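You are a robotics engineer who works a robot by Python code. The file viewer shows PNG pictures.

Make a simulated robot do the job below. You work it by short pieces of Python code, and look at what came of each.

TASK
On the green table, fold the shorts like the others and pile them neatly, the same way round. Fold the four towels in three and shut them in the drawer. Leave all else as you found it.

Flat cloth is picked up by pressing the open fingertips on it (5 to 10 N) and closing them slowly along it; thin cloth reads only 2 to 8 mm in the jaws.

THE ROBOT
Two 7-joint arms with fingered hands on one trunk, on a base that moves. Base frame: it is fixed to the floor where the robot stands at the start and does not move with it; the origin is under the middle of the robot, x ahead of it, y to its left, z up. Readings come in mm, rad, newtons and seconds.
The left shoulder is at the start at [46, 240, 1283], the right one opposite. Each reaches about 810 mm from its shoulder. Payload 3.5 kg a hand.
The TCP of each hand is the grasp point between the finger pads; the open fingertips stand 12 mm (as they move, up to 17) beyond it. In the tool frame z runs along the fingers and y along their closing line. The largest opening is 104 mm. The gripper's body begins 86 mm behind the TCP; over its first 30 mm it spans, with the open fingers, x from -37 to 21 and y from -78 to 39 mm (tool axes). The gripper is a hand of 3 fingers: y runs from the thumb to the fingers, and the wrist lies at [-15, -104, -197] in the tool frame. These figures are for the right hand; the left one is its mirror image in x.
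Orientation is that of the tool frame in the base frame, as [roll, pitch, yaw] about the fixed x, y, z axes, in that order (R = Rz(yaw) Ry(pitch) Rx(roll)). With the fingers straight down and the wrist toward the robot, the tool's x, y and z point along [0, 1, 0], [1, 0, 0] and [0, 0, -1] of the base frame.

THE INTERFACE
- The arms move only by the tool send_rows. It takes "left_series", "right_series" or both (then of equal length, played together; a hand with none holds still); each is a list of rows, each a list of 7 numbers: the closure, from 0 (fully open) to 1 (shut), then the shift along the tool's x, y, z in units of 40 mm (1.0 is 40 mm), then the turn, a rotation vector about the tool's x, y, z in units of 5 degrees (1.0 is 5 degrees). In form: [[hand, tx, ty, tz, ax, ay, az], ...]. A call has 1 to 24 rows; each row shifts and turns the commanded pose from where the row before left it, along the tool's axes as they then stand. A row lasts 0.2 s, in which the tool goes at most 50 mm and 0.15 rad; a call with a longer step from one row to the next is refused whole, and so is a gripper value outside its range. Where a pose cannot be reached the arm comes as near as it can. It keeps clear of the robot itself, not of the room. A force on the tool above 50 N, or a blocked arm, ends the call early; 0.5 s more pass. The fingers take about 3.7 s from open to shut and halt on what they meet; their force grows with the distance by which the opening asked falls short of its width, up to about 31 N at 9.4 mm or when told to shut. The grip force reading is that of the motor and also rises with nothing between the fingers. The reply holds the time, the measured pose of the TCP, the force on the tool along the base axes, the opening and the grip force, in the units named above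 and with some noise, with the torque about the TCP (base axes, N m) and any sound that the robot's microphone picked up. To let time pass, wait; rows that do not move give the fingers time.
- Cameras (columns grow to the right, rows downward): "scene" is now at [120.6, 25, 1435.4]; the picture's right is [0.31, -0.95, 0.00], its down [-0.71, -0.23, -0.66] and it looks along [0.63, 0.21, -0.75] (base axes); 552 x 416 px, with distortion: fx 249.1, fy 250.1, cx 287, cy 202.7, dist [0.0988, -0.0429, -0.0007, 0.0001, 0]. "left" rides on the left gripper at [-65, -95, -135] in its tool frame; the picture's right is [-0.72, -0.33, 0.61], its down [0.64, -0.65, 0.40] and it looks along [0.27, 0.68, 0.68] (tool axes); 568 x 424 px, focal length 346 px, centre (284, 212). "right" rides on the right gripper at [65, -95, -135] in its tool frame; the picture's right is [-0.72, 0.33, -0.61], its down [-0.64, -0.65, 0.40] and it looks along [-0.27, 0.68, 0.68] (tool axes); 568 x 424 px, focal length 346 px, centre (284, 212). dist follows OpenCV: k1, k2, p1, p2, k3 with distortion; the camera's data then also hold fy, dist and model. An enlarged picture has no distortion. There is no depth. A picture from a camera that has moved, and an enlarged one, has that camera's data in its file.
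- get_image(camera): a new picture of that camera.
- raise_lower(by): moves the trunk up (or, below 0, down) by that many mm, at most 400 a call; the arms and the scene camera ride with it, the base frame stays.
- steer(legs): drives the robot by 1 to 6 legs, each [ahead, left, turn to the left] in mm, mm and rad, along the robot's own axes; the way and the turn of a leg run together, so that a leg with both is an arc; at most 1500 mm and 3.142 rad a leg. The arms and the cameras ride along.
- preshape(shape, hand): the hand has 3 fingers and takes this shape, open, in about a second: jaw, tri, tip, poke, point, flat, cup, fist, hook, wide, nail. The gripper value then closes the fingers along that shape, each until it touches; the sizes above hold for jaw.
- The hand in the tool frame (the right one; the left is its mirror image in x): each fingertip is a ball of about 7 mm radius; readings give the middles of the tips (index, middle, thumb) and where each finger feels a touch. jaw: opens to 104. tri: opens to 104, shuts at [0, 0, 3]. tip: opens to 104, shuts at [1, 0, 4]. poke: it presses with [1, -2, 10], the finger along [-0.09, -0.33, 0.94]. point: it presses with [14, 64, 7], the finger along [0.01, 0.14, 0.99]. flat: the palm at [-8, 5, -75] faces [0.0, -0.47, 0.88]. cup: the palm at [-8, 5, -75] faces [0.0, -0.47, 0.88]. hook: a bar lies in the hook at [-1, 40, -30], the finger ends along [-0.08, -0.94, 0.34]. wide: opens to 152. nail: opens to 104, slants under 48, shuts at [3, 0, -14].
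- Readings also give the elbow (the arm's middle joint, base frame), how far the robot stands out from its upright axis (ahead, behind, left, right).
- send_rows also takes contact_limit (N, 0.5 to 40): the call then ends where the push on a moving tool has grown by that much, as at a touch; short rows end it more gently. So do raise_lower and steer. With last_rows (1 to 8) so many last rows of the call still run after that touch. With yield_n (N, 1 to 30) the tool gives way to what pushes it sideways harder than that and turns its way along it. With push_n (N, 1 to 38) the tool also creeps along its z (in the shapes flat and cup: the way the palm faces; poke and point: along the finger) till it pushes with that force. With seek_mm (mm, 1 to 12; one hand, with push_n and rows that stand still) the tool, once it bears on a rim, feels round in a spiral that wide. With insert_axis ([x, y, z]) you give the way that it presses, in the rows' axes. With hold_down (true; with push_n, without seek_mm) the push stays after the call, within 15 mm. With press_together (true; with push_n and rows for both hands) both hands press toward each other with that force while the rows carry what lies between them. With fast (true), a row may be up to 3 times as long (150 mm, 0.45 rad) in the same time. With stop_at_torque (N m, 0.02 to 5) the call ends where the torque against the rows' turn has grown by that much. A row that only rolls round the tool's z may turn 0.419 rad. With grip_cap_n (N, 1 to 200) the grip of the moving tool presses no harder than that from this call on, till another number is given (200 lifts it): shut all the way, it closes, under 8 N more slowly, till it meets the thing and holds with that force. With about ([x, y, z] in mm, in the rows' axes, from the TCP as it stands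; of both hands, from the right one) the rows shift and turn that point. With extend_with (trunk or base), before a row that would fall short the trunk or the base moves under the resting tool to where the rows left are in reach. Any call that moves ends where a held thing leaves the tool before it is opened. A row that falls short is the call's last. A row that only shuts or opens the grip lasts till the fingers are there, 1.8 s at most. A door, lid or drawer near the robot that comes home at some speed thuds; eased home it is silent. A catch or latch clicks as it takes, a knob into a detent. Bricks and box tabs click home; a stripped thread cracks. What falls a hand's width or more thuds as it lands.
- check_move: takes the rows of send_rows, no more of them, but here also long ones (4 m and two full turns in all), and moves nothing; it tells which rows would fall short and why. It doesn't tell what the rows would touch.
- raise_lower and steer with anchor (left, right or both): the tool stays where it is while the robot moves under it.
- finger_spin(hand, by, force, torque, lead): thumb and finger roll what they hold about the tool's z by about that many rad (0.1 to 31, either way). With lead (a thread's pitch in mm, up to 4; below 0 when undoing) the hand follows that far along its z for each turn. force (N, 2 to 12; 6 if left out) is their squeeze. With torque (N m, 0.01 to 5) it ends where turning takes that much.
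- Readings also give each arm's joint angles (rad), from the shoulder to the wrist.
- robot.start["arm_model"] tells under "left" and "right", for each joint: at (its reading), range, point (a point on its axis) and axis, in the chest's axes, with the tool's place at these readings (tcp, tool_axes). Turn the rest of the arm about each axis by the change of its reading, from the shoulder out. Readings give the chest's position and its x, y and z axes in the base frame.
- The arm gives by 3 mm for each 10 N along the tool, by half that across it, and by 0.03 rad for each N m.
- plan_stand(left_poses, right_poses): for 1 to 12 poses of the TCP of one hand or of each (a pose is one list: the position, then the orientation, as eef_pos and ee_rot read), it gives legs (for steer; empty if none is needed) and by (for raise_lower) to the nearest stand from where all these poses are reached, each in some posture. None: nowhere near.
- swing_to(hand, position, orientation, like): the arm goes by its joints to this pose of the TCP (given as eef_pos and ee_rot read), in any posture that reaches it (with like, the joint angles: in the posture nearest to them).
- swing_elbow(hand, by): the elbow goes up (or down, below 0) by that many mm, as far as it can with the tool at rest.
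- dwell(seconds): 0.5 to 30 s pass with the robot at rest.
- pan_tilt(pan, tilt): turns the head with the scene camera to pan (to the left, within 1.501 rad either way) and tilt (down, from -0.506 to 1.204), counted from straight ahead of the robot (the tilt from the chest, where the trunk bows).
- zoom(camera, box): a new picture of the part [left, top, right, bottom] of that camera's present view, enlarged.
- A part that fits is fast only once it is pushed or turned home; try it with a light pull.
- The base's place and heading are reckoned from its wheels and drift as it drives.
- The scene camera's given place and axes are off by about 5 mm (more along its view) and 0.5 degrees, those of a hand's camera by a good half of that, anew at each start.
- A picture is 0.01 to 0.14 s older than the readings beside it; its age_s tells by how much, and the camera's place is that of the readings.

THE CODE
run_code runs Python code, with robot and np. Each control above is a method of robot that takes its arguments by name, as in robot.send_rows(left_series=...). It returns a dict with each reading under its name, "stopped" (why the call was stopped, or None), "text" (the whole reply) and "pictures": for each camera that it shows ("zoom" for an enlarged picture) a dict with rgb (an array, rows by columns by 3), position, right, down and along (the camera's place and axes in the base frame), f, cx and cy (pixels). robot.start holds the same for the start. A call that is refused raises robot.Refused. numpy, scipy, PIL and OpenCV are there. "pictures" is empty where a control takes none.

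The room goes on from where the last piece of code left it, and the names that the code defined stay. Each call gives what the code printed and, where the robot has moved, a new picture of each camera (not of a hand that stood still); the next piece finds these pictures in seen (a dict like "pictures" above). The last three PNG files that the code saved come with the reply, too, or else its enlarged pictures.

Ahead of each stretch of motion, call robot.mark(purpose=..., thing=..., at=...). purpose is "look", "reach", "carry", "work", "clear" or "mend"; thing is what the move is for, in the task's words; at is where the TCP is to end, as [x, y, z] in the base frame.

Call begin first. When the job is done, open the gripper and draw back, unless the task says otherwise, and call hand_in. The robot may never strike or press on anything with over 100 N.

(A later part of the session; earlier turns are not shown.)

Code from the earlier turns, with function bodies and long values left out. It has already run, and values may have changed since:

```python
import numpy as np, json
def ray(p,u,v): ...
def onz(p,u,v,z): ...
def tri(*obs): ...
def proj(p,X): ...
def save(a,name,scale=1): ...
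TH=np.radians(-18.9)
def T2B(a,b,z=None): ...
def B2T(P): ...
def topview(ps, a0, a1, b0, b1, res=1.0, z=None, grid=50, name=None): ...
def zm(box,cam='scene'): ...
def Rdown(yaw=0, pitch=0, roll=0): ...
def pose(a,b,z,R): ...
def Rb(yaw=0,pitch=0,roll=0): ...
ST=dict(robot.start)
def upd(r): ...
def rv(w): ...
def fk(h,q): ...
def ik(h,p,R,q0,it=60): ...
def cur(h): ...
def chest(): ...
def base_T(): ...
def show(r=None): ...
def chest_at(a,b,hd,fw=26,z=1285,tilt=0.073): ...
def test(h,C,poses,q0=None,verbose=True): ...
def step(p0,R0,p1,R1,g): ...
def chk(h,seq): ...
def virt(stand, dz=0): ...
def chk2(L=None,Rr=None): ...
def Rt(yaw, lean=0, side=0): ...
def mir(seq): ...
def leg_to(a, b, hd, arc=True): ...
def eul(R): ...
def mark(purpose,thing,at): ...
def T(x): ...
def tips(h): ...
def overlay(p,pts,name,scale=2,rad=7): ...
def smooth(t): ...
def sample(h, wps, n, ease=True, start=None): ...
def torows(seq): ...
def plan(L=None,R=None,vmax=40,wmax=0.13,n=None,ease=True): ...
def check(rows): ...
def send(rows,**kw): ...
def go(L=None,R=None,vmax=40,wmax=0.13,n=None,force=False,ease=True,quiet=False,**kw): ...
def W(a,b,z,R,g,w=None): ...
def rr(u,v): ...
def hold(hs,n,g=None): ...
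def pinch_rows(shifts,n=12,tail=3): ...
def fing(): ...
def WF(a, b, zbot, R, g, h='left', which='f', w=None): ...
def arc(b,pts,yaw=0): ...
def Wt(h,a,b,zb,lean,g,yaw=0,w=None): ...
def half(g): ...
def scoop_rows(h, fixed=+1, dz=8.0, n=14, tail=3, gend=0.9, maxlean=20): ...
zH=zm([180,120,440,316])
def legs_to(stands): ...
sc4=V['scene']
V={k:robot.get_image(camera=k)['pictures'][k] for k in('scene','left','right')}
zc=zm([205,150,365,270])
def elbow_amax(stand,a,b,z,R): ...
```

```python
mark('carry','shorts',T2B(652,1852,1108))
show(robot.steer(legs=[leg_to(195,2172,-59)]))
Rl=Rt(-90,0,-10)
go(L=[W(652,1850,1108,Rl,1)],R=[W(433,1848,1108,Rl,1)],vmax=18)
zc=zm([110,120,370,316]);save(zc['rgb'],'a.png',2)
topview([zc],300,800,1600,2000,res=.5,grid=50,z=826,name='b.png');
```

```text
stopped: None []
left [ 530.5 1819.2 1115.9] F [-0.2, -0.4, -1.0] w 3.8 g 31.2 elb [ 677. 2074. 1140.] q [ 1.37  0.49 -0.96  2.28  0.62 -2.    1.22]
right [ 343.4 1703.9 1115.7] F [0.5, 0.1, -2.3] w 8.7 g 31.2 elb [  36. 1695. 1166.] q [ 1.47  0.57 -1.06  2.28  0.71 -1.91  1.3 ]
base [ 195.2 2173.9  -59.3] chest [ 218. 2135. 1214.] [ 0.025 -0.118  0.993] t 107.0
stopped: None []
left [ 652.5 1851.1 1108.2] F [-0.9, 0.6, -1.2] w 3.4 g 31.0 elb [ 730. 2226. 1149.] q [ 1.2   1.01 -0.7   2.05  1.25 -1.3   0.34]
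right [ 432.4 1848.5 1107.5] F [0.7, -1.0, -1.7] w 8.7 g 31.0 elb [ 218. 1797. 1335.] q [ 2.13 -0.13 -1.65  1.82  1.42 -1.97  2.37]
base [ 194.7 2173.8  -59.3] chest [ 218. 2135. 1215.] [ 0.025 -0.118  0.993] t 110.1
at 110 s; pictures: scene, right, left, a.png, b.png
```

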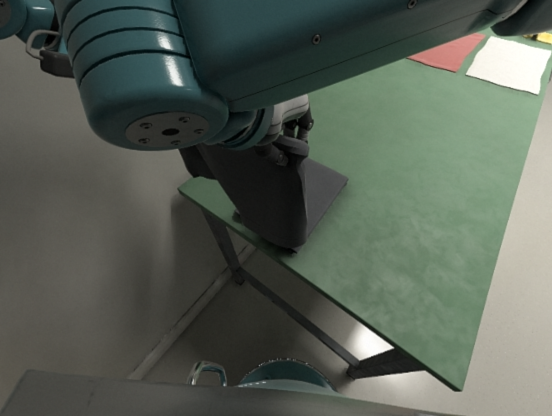

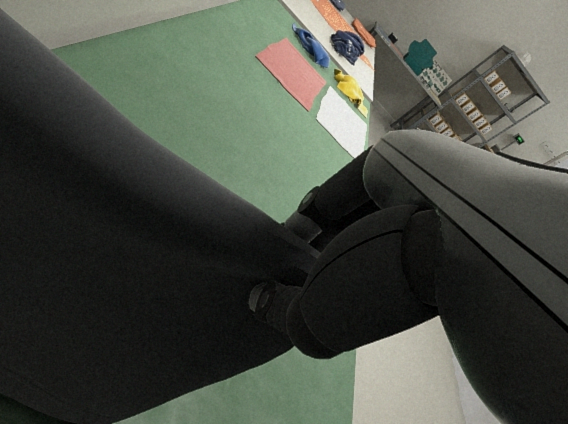

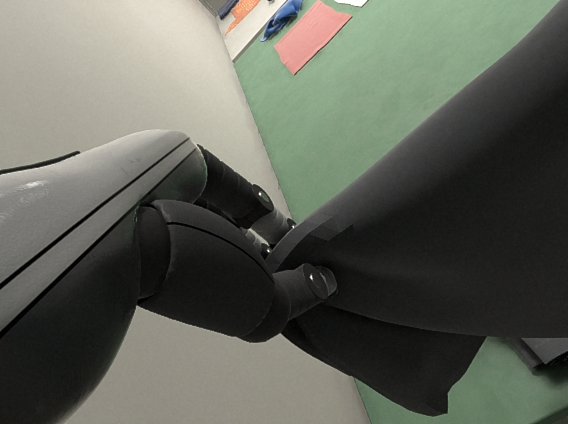

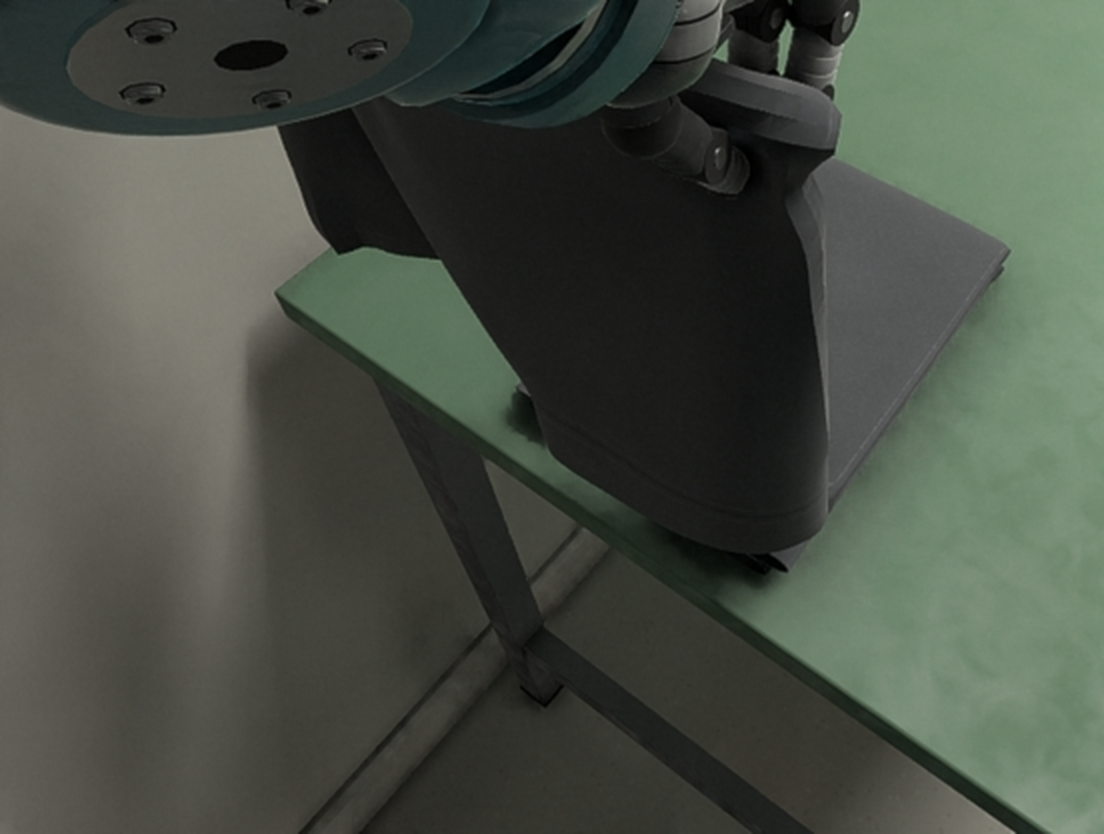

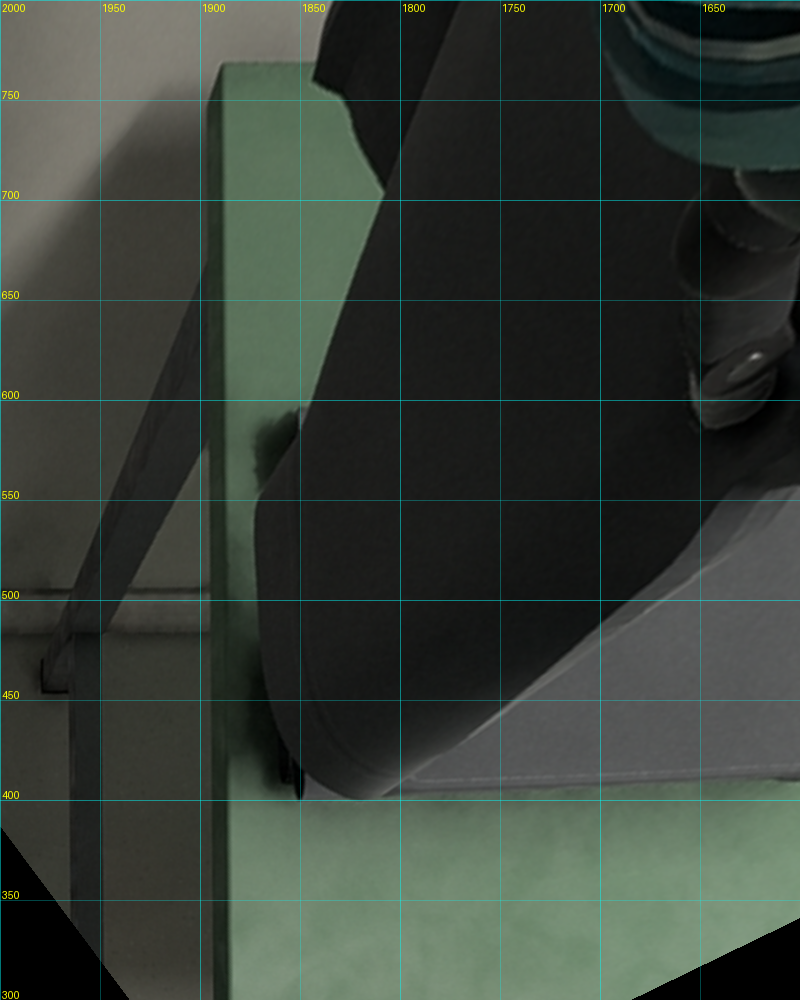

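```python
def both(pts): return [W(aR+219,b,z,Rt(-90,0,-l),1) for aR,b,z,l in pts],[W(aR,b,z,Rt(-90,0,-l),1) for aR,b,z,l in pts]
mark('carry','shorts',T2B(659,1700,945))
L,R=both([(443,1826,1086,10),(443,1785,1040,10),(440,1700,945,13)])
go(L,R,vmax=16)
zc=zm([150,110,390,290]);save(zc['rgb'],'a.png',2)
topview([zc],300,800,1550,1950,res=.5,grid=50,z=838,name='b.png');
```

```text
stopped: None []
left [ 658.6 1700.2  944. ] F [0.2, -0.1, 0.1] w 3.4 g 30.7 elb [ 675. 2123. 1075.] q [ 1.07  0.57 -0.9   1.44  0.92 -0.9   0.12]
right [ 440.8 1700.   945.2] F [0.8, -0.3, -0.9] w 8.7 g 31.1 elb [ 186. 1740. 1218.] q [ 1.73  0.06 -1.95  1.62  0.87 -1.68  2.2 ]
base [ 194.7 2173.8  -59.3] chest [ 218. 2136. 1218.] [ 0.025 -0.116  0.993] t 115.0
at 115 s; pictures: scene, right, left, a.png, b.png
```

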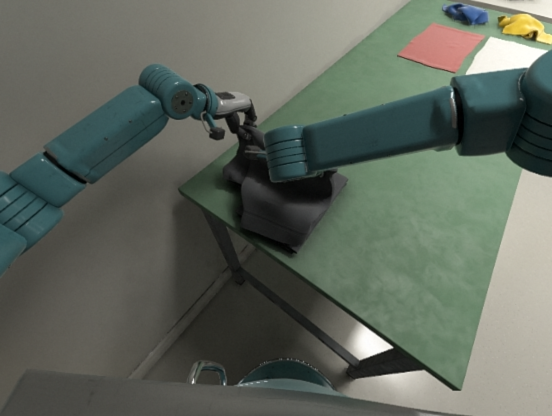

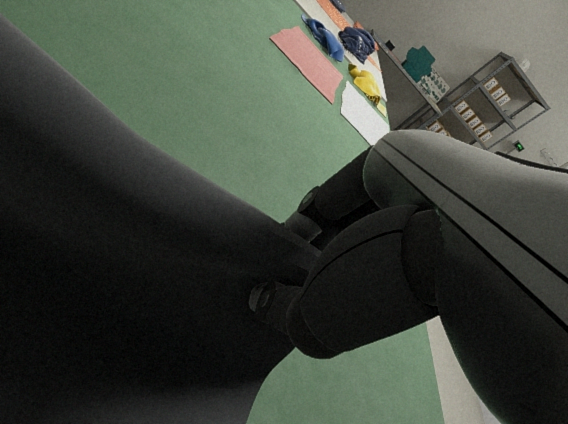

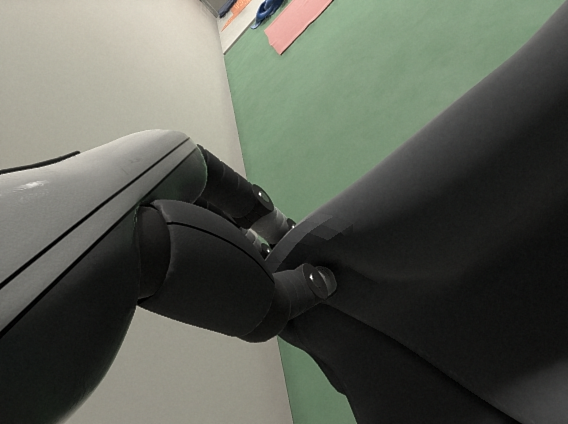

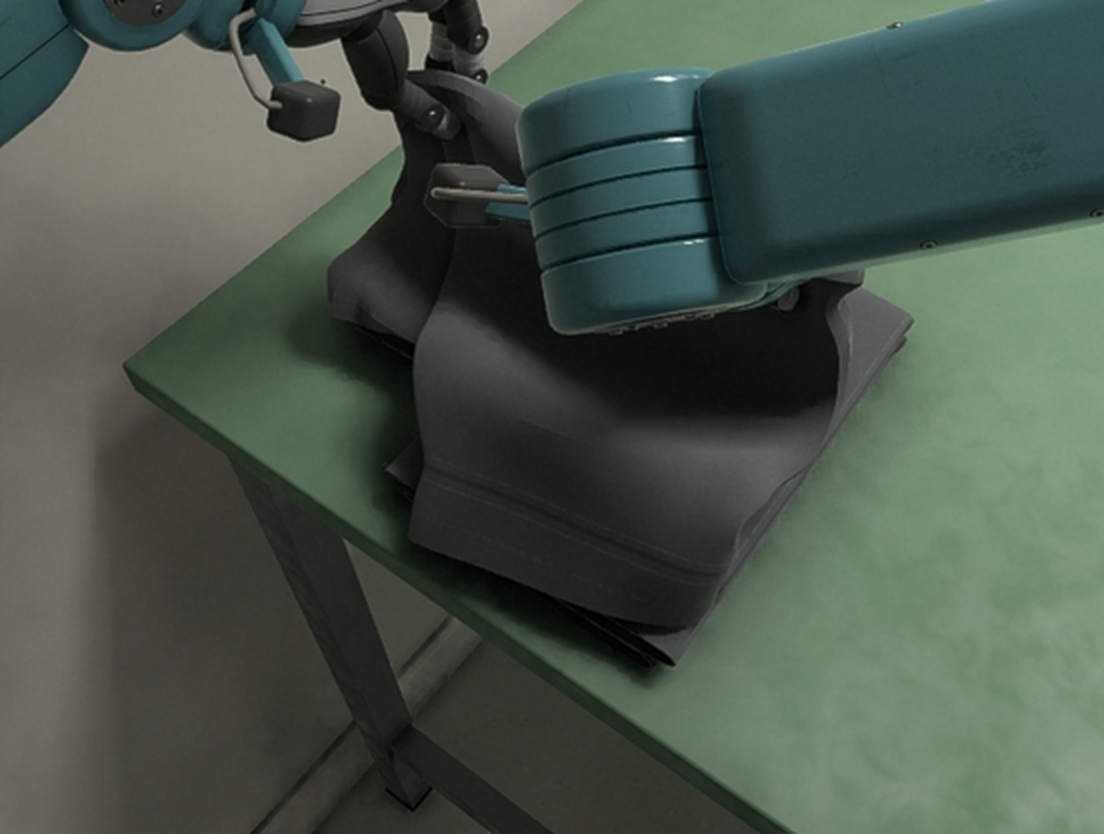

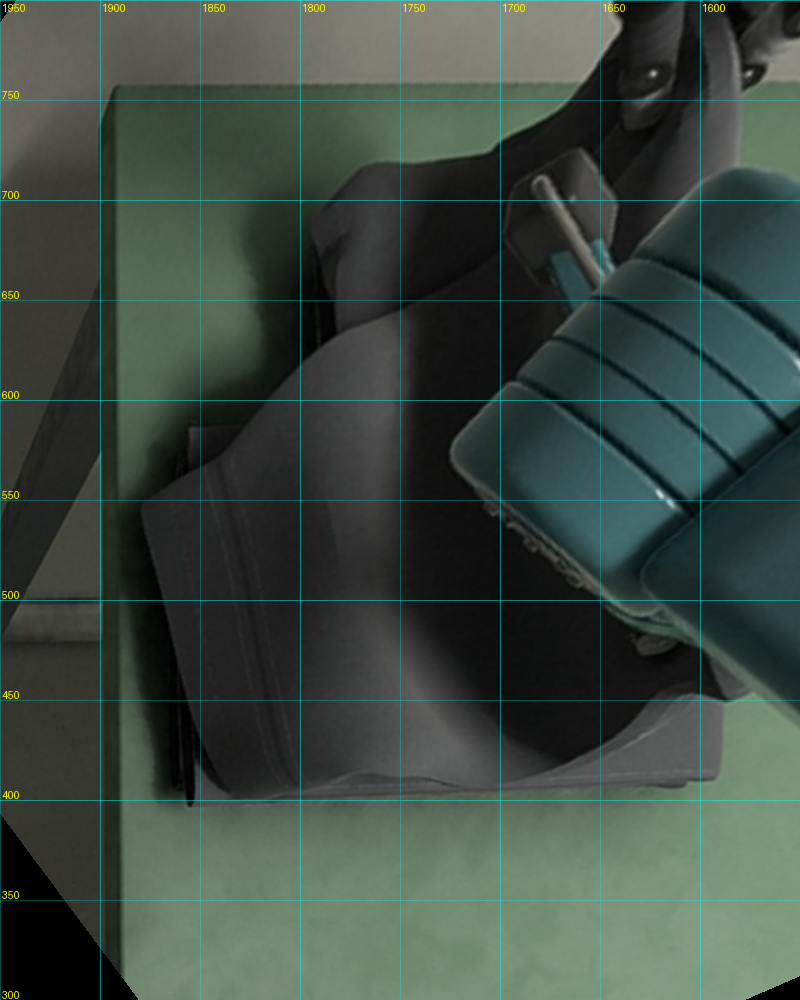

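```python
mark('carry','shorts',T2B(659,1608,858))
L=[W(660,1645,892,Rt(-90,0,-16),1),W(660,1606,860,Rt(-90,0,-18),1)];R=[W(440,1650,892,Rt(-90,0,-16),1),W(439,1614,860,Rt(-90,0,-18),1)]
go(L,R,vmax=14)
zc=zm([170,110,390,275]);save(zc['rgb'],'a.png',2)
topview([zc],300,800,1550,1950,res=.5,grid=50,z=838,name='b.png');
```

```text
stopped: None []
left [ 659.4 1606.3  860.8] F [0.2, 1.6, 1.1] w 3.4 g 30.7 elb [ 599. 2030. 1070.] q [ 1.14  0.18 -0.9   0.66  1.15 -0.52 -0.4 ]
right [ 438.7 1613.9  860.7] F [1.7, 0.9, 0.7] w 8.0 g 31.1 elb [ 182. 1744. 1152.] q [ 1.54  0.06 -2.05  1.28  0.62 -1.47  2.12]
base [ 194.7 2173.8  -59.3] chest [ 218. 2135. 1214.] [ 0.025 -0.118  0.993] t 118.0
at 118 s; pictures: scene, right, left, a.png, b.png
```

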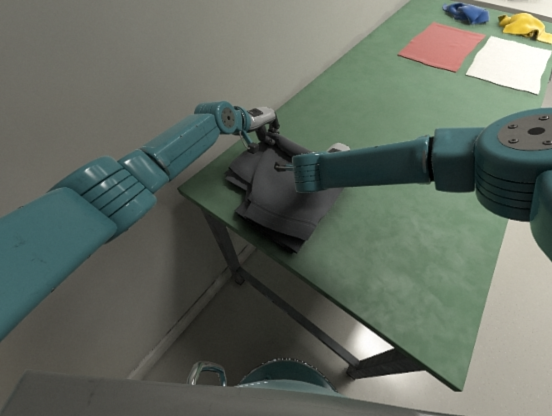

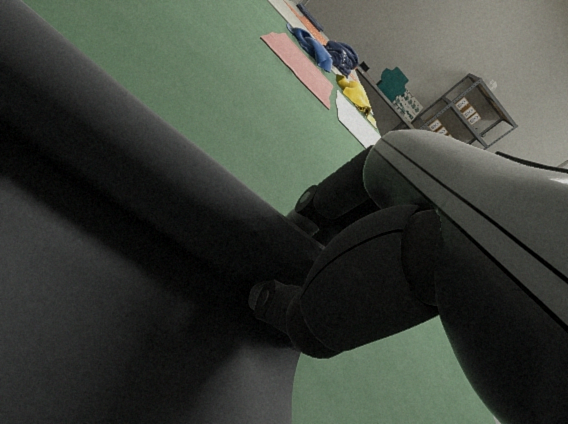

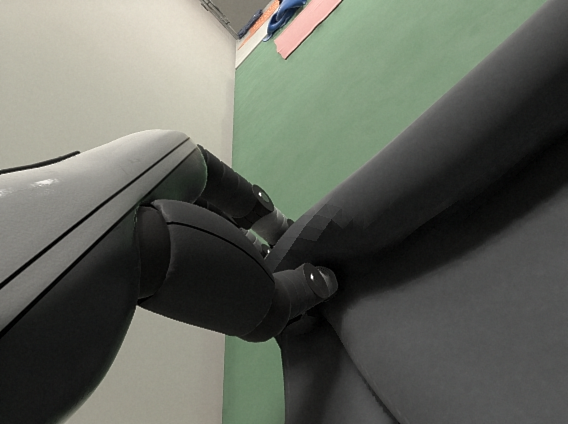

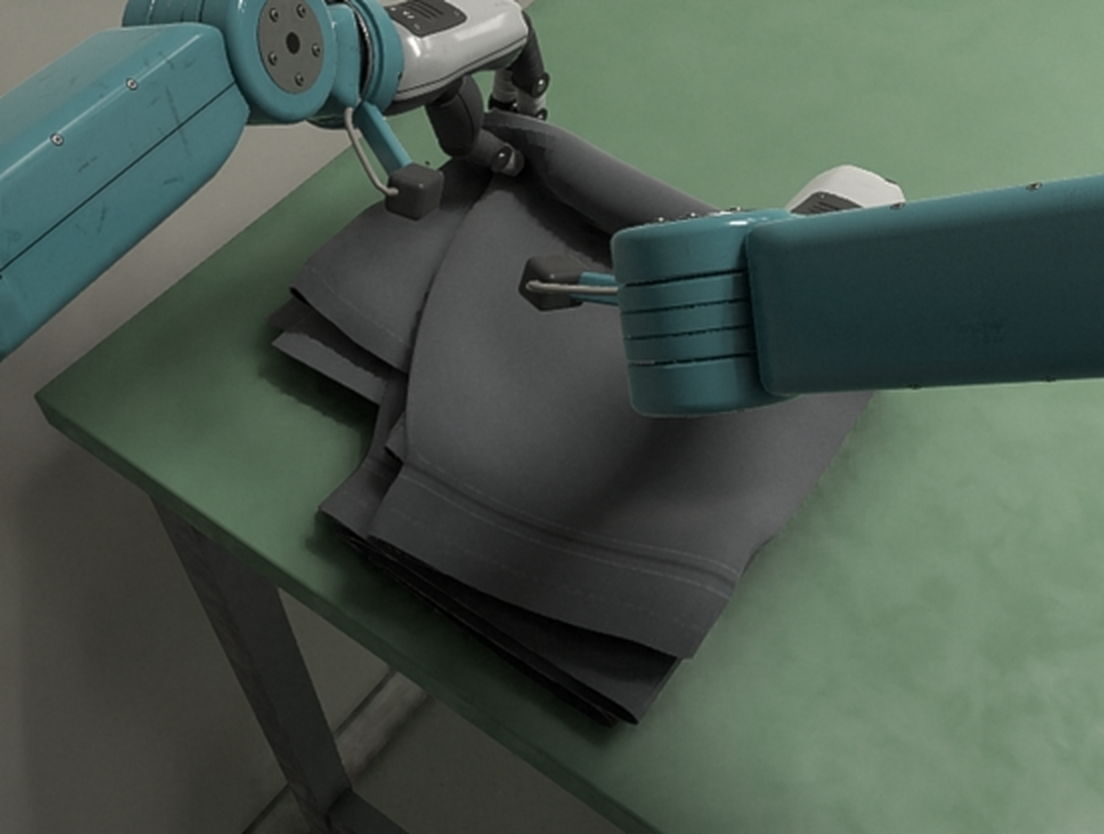

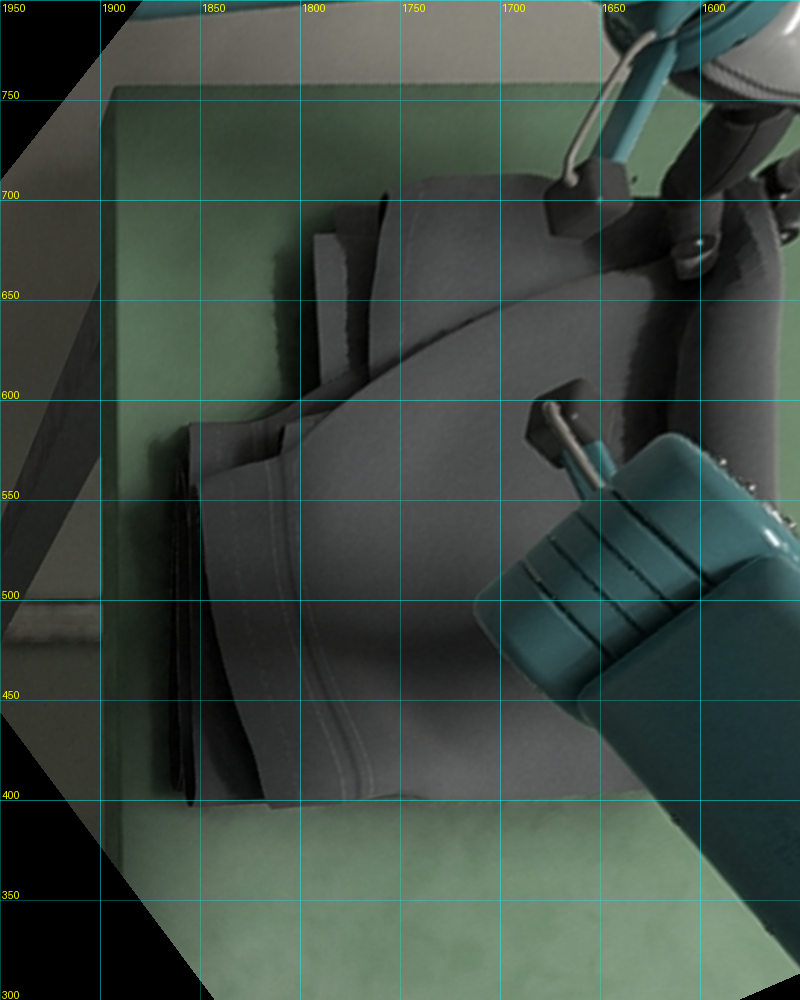

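```python
def Rs_(l): return Rt(-90,0,-l)
mark('mend','shorts',T2B(657,1850,1112))
go([W(659,1690,950,Rs_(13),1),W(657,1790,1065,Rs_(10),1),W(655,1845,1112,Rs_(10),1)],[W(439,1695,945,Rs_(13),1),W(438,1795,1050,Rs_(10),1),W(437,1852,1092,Rs_(10),1)],vmax=22)
zc=zm([150,110,390,290]);save(zc['rgb'],'a.png',2)
topview([zc],300,800,1550,1950,res=.5,grid=50,z=838,name='b.png');
```

```text
stopped: None []
left [ 657.3 1845.2 1111.5] F [-0.8, -0.2, -1.4] w 3.0 g 30.7 elb [ 730. 2219. 1149.] q [ 1.22  0.99 -0.7   2.01  1.25 -1.31  0.32]
right [ 436.  1853.2 1091. ] F [0.3, -0.2, -2.2] w 6.8 g 31.1 elb [ 226. 1796. 1316.] q [ 2.06 -0.15 -1.65  1.82  1.36 -2.    2.39]
base [ 194.7 2173.8  -59.3] chest [ 218. 2135. 1214.] [ 0.025 -0.118  0.993] t 122.6
at 123 s; pictures: scene, right, left, a.png, b.png
```

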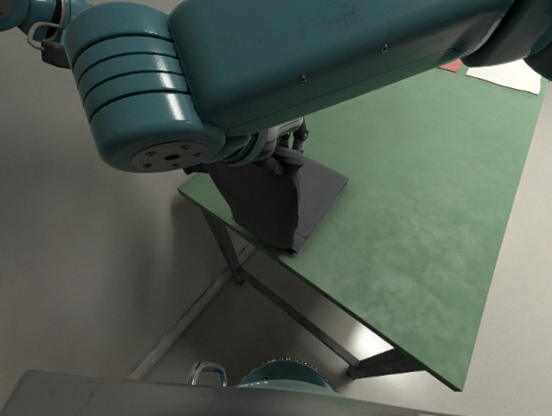

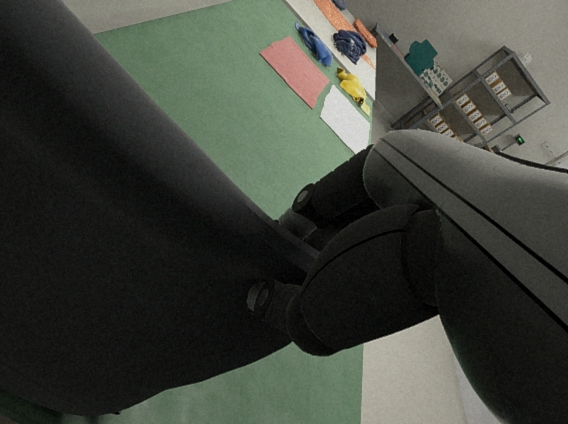

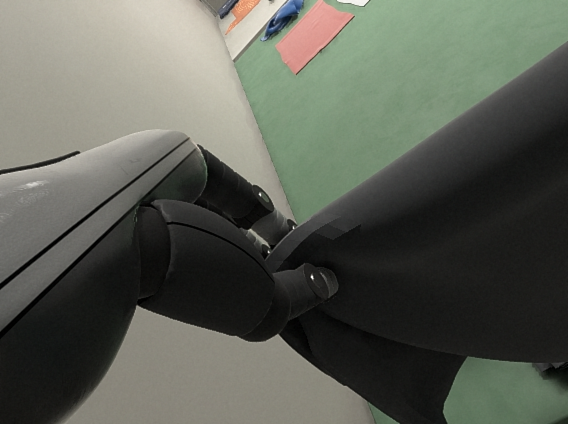

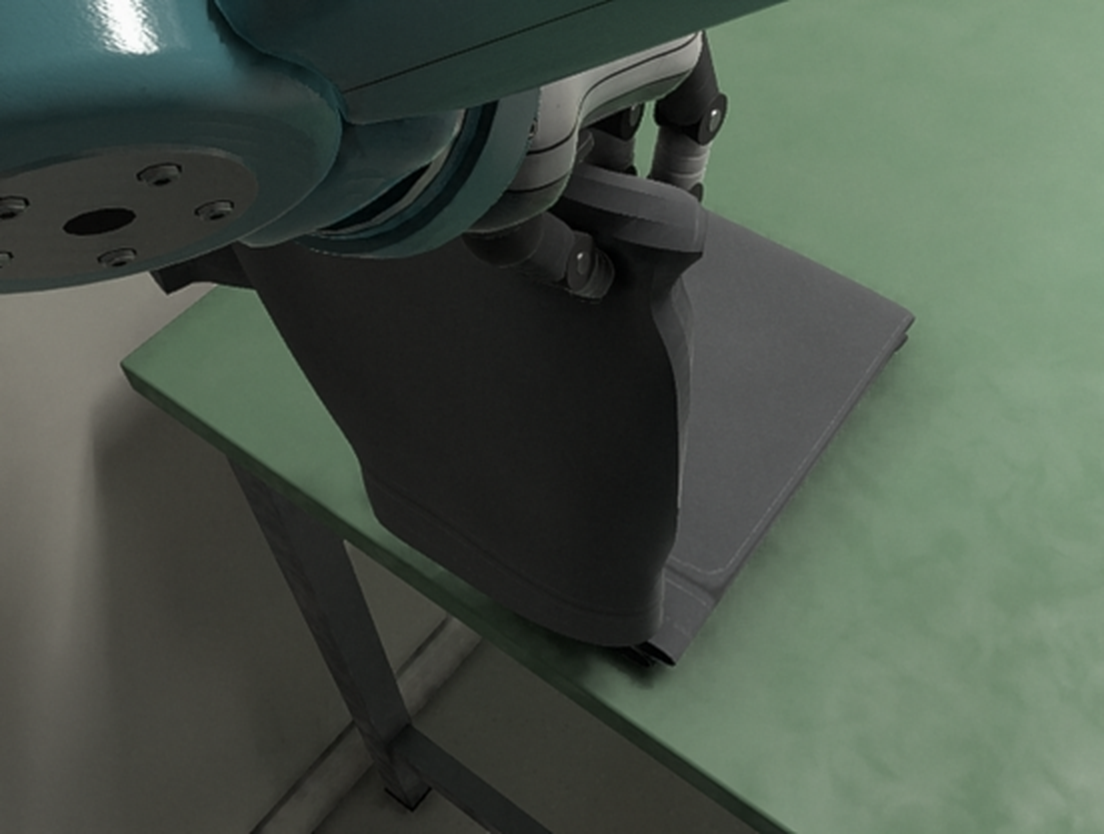

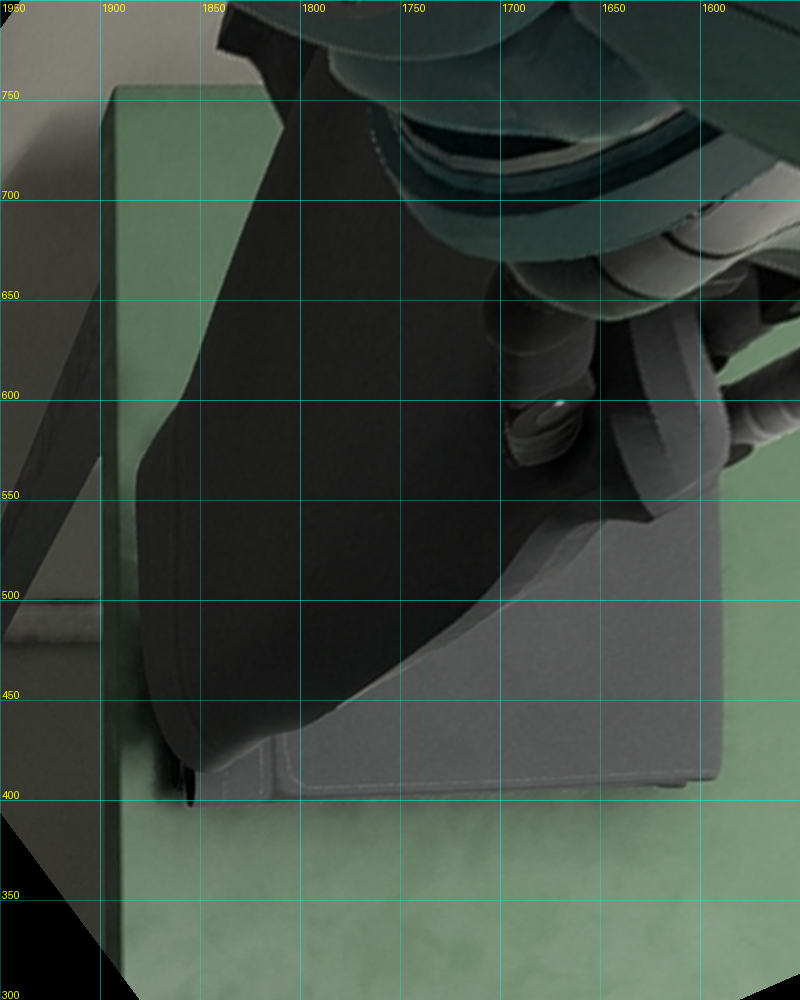

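```python
mark('carry','shorts',T2B(655,1622,858))
go([W(656,1822,1102,Rs_(10),1),W(656,1783,1052,Rs_(10),1),W(656,1705,955,Rs_(13),1),W(656,1655,895,Rs_(16),1),W(656,1622,858,Rs_(18),1)],
   [W(437,1829,1082,Rs_(10),1),W(437,1792,1034,Rs_(10),1),W(437,1718,942,Rs_(13),1),W(437,1671,890,Rs_(16),1),W(437,1640,858,Rs_(18),1)],vmax=16)
zc=zm([170,110,390,275]);save(zc['rgb'],'a.png',2)
topview([zc],300,800,1550,1950,res=.5,grid=50,z=838,name='b.png');
```

```text
stopped: None []
left [ 653.8 1622.5  859. ] F [0.4, 0.6, 3.8] w 3.0 g 30.8 elb [ 614. 2051. 1059.] q [ 1.09  0.26 -0.94  0.83  1.07 -0.54 -0.26]
right [ 439.1 1640.6  860.3] F [2.0, 0.3, 4.0] w 6.5 g 31.2 elb [ 183. 1746. 1151.] q [ 1.53  0.05 -2.04  1.36  0.61 -1.53  2.17]
base [ 194.7 2173.8  -59.3] chest [ 218. 2136. 1215.] [ 0.025 -0.117  0.993] t 129.8
at 130 s; pictures: scene, right, left, a.png, b.png
```

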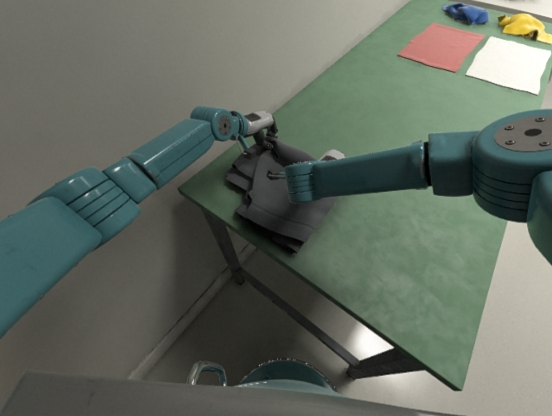

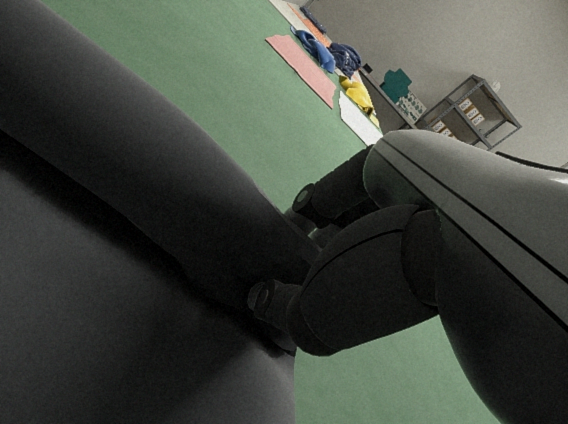

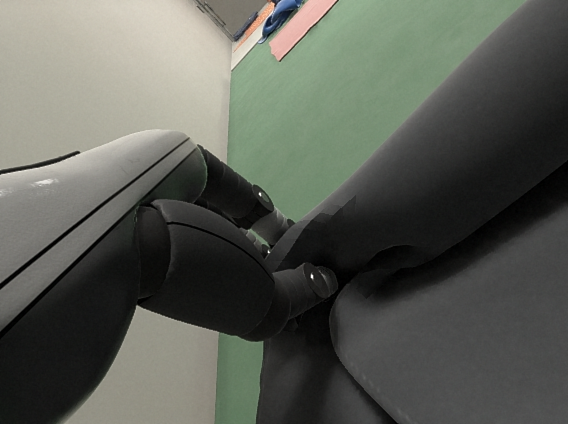

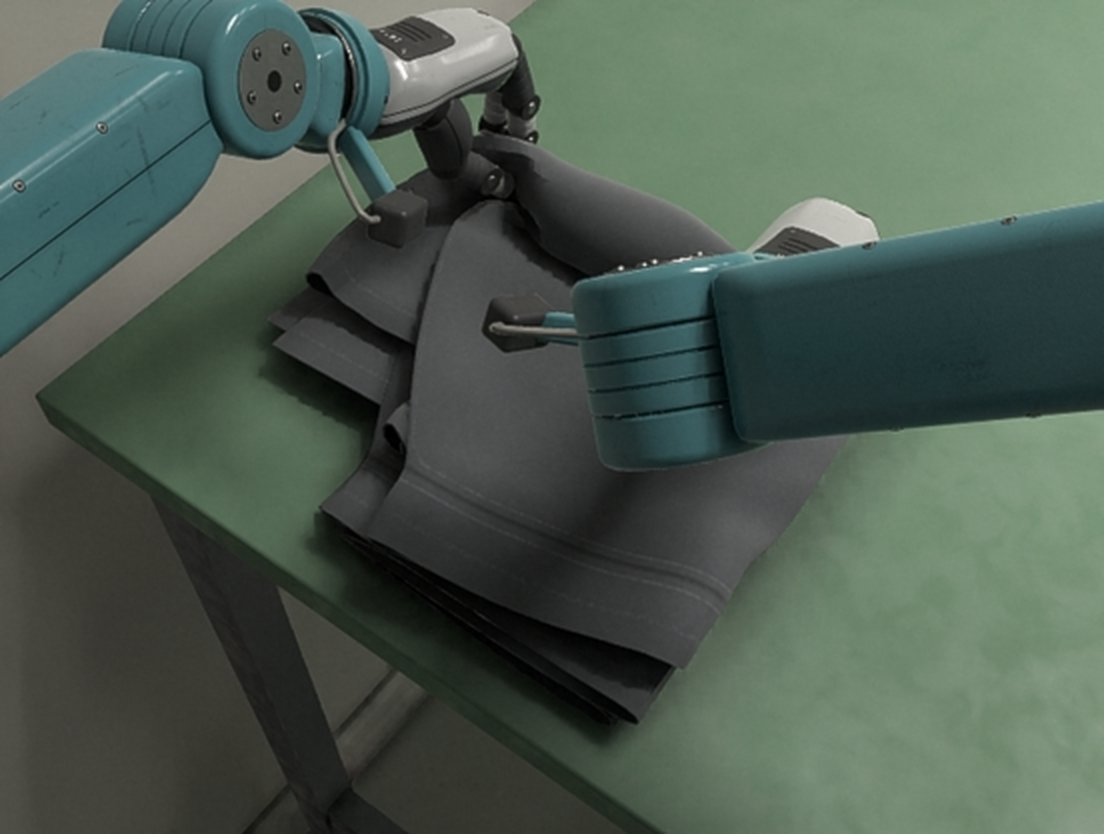

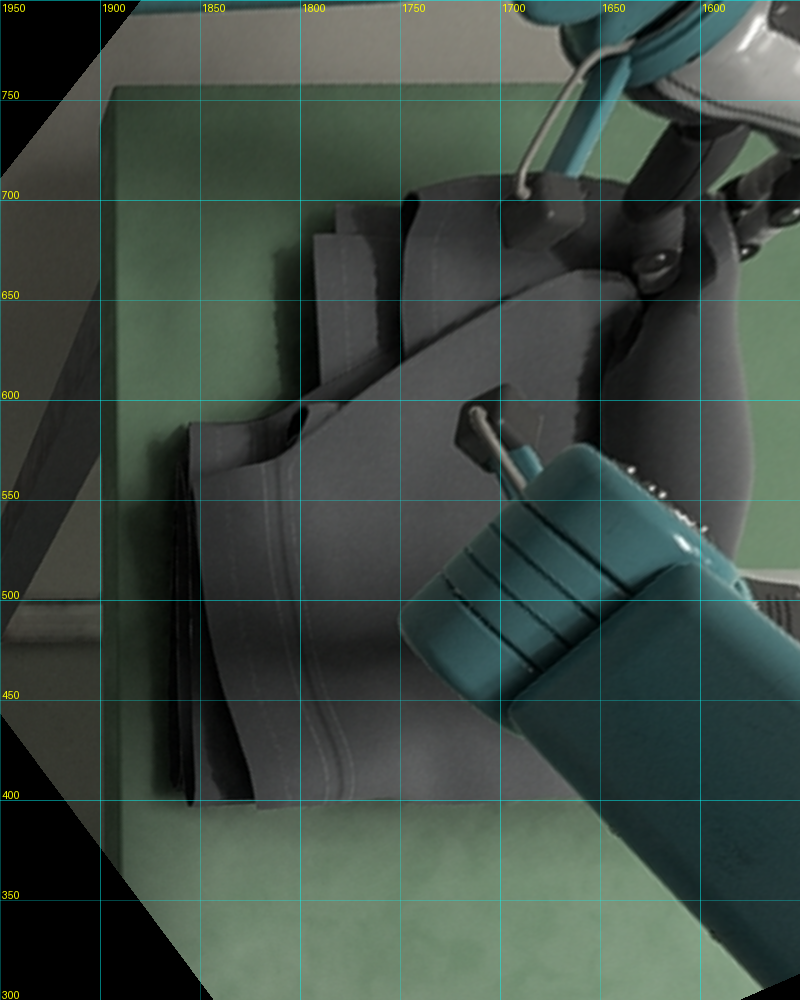

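```python
mark('mend','shorts',T2B(656,1875,1105))
L=[W(656,1690,950,Rs_(13),1),W(656,1790,1068,Rs_(10),1),W(655,1872,1108,Rs_(8),1)];R=[W(437,1700,940,Rs_(13),1),W(436,1798,1050,Rs_(10),1),W(435,1876,1088,Rs_(5),1)]
print(check(plan(L,R,vmax=22)),elbow_amax(base_T(),655,1872,1108,Rs_(8)))
go(L,R,vmax=22,force=True)
zc=zm([150,110,390,290]);save(zc['rgb'],'a.png',2)
```

```text
every row is in reach (736, 345)
stopped: None []
left [ 656.3 1872.3 1105.3] F [-0.7, -0.4, -1.3] w 2.7 g 31.1 elb [ 733. 2243. 1154.] q [ 1.2   1.07 -0.69  2.08  1.31 -1.32  0.34]
right [ 435.7 1874.2 1085.3] F [0.5, -0.6, -1.7] w 6.5 g 30.8 elb [ 227. 1801. 1323.] q [ 2.09 -0.16 -1.64  1.81  1.46 -1.93  2.42]
base [ 194.7 2173.8  -59.3] chest [ 219. 2135. 1214.] [ 0.026 -0.119  0.993] t 135.6
at 136 s; pictures: scene, right, left, a.png
```

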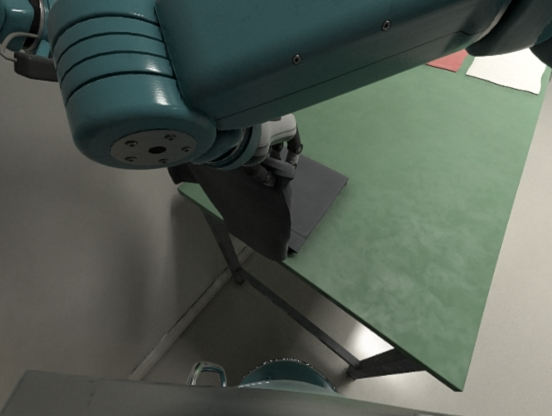

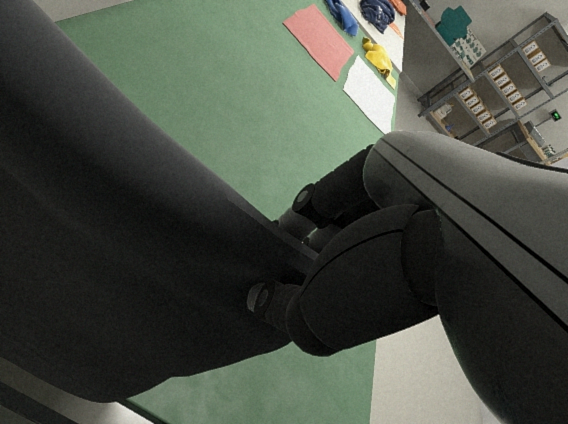

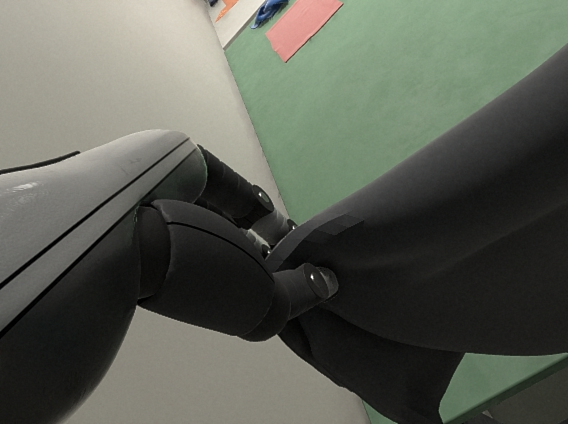

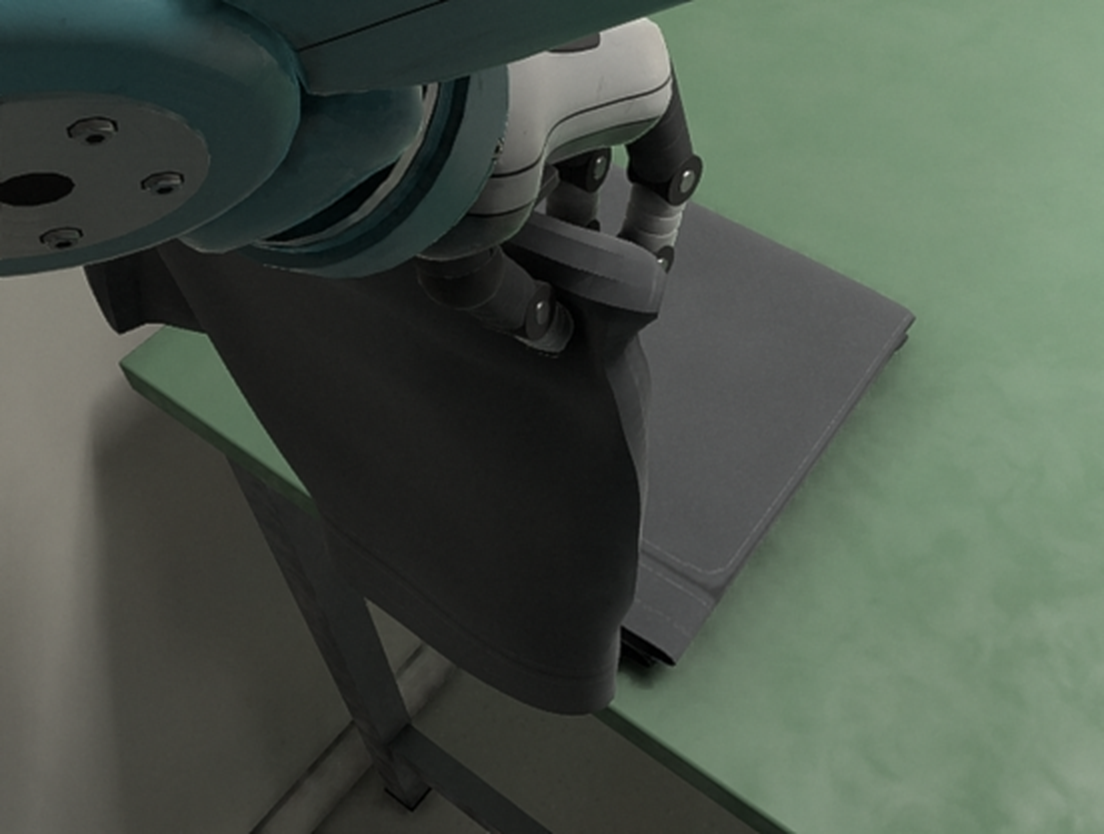

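```python
mark('carry','shorts',T2B(655,1620,861))
go([W(656,1858,1066,Rs_(9),1),W(656,1802,1022,Rs_(10),1),W(656,1720,948,Rs_(13),1),W(656,1660,893,Rs_(16),1),W(656,1620,861,Rs_(18),1)],
   [W(436,1862,1048,Rs_(7),1),W(437,1810,1008,Rs_(10),1),W(437,1730,940,Rs_(13),1),W(437,1673,889,Rs_(16),1),W(437,1636,861,Rs_(18),1)],vmax=16)
zc=zm([170,110,390,275]);save(zc['rgb'],'a.png',2)
topview([zc],300,800,1550,1950,res=.5,grid=50,z=838,name='b.png');
```

```text
stopped: None []
left [ 654.3 1620.1  862.1] F [0.3, 1.9, 1.3] w 2.7 g 31.1 elb [ 614. 2049. 1063.] q [ 1.11  0.26 -0.96  0.82  1.09 -0.53 -0.26]
right [ 437.5 1636.7  863.1] F [1.4, 1.3, 0.4] w 6.5 g 30.9 elb [ 183. 1744. 1153.] q [ 1.54  0.05 -2.05  1.36  0.62 -1.53  2.17]
base [ 194.7 2173.8  -59.3] chest [ 218. 2136. 1215.] [ 0.025 -0.117  0.993] t 142.9
at 143 s; pictures: scene, right, left, a.png, b.png
```

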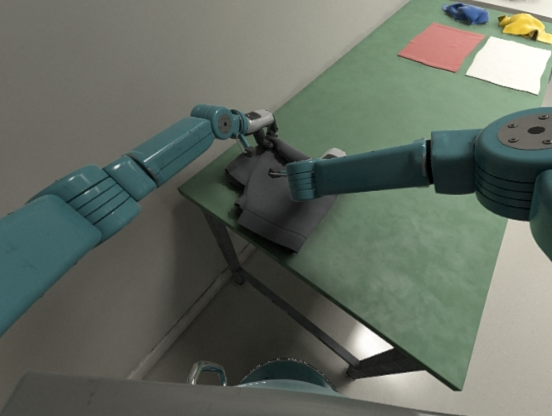

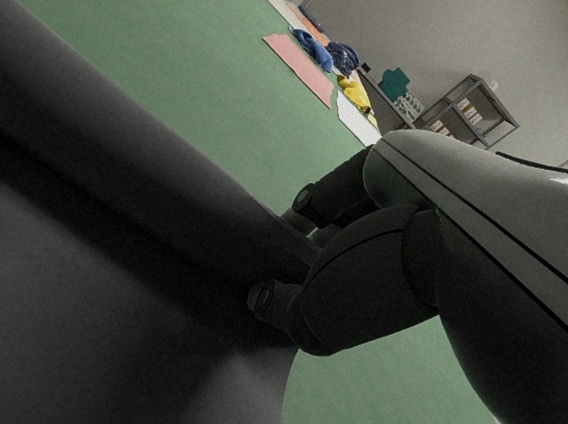

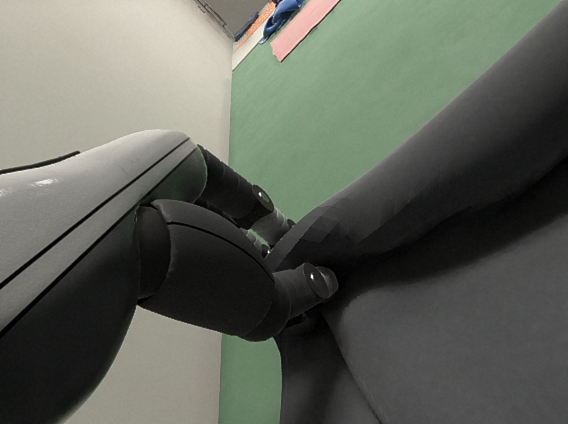

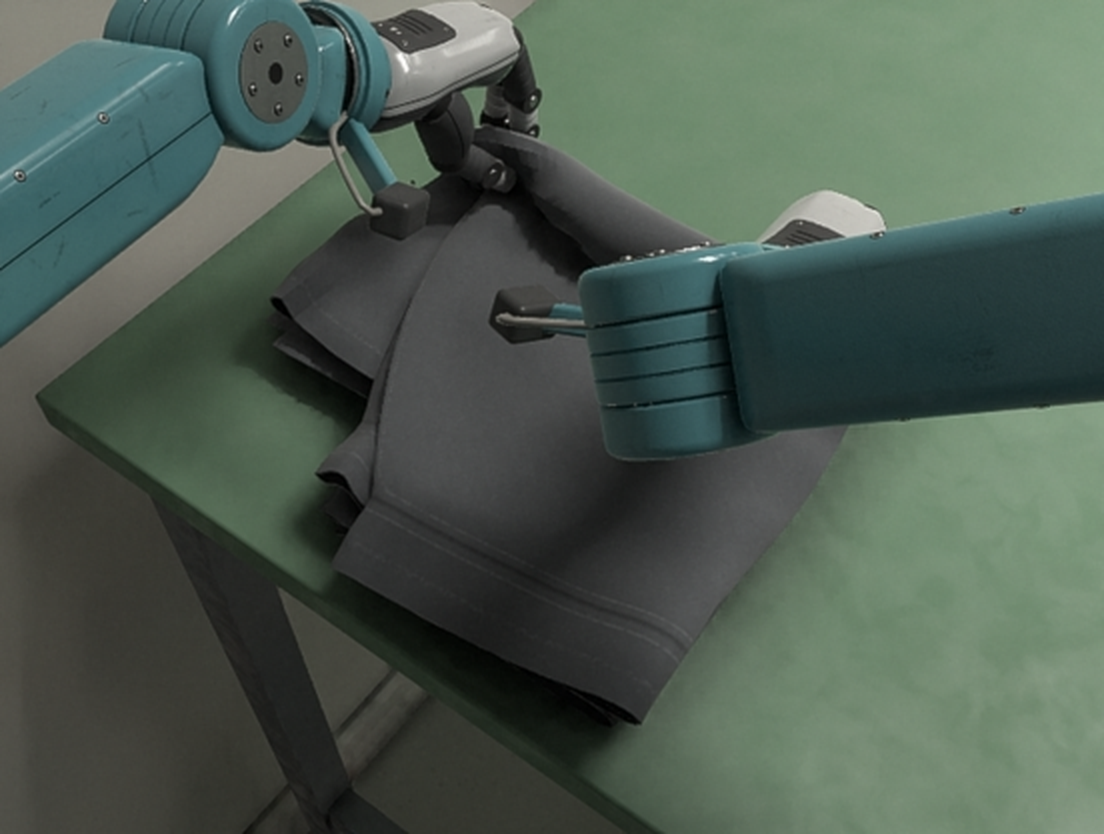

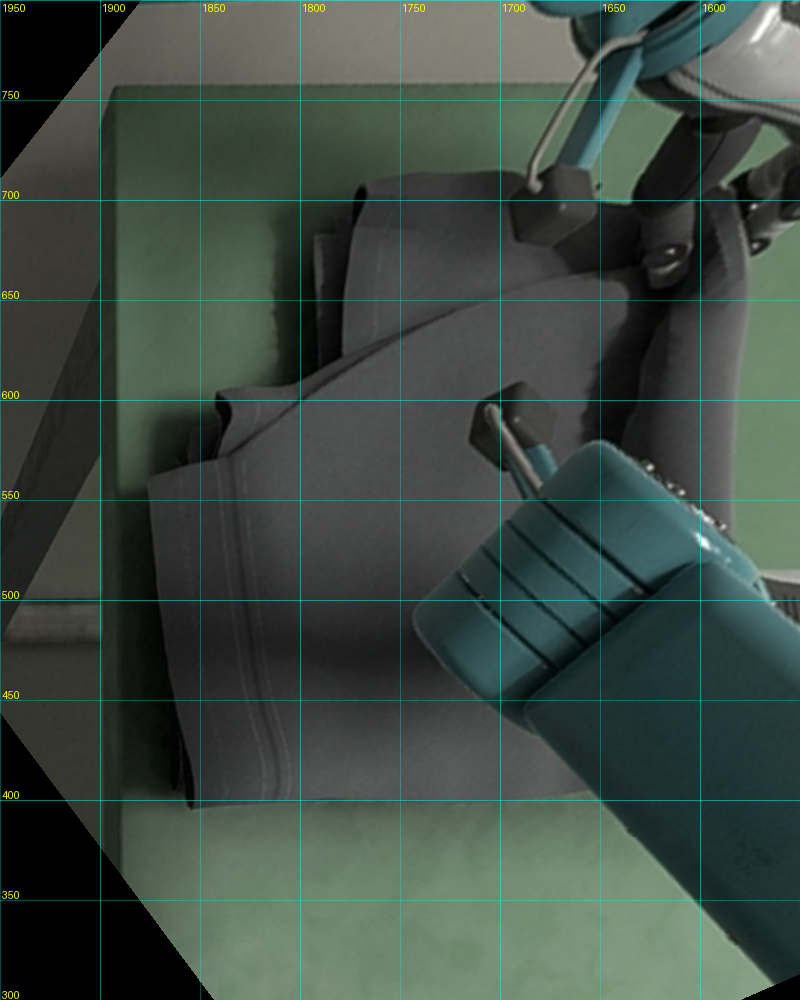

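```python
mark('clear','shorts',T2B(600,1700,980))
L=[W(655,1597,868,Rs_(22),.55,3),W(652,1580,882,Rs_(28),.5,1.2),W(645,1600,940,Rs_(25),.5,1.2)]
R=[W(437,1612,868,Rs_(22),.55,3),W(437,1585,880,Rs_(26),.5,1.2),W(430,1595,940,Rs_(22),.5,1.2)]
print(check(plan(L,R,n=20,ease=False)))
go(L,R,n=20,ease=False,force=True,quiet=True)
# on to the travel pose, clear of the wall and out of the view
go([W(610,1800,990,Rt(-75,0,-8),.5)],[W(200,1720,960,Rt(-55,0,0),.5)])
zc=zm([200,120,380,255]);save(zc['rgb'],'a.png',2)
topview([zc],350,780,1520,1920,res=.5,grid=50,z=838,name='b.png');
```

```text
every row is in reach
Traceback (most recent call last):
  File "code55", line 8, in <module>
    go([W(610,1800,990,Rt(-75,0,-8),.5)],[W(200,1720,960,Rt(-55,0,0),.5)])
    ~~^^^^^^^^^^^^^^^^^^^^^^^^^^^^^^^^^^^^^^^^^^^^^^^^^^^^^^^^^^^^^^^^^^^^
  File "code18", line 43, in go
    if 'every row is in reach' not in t and not force: raise RuntimeError(t)
                                                       ^^^^^^^^^^^^^^^^^^^^^
RuntimeError: right hand would fall short: row 9 (row 9: joint 4 at its end (1 is at the shoulder); short by 8.0 mm and 0.017 rad; the last pose is in reach with the trunk moved by 50.0 mm; with extend_with the robot looks for a place from which the rows are in reach)
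at 147 s; pictures: scene, right, left
```

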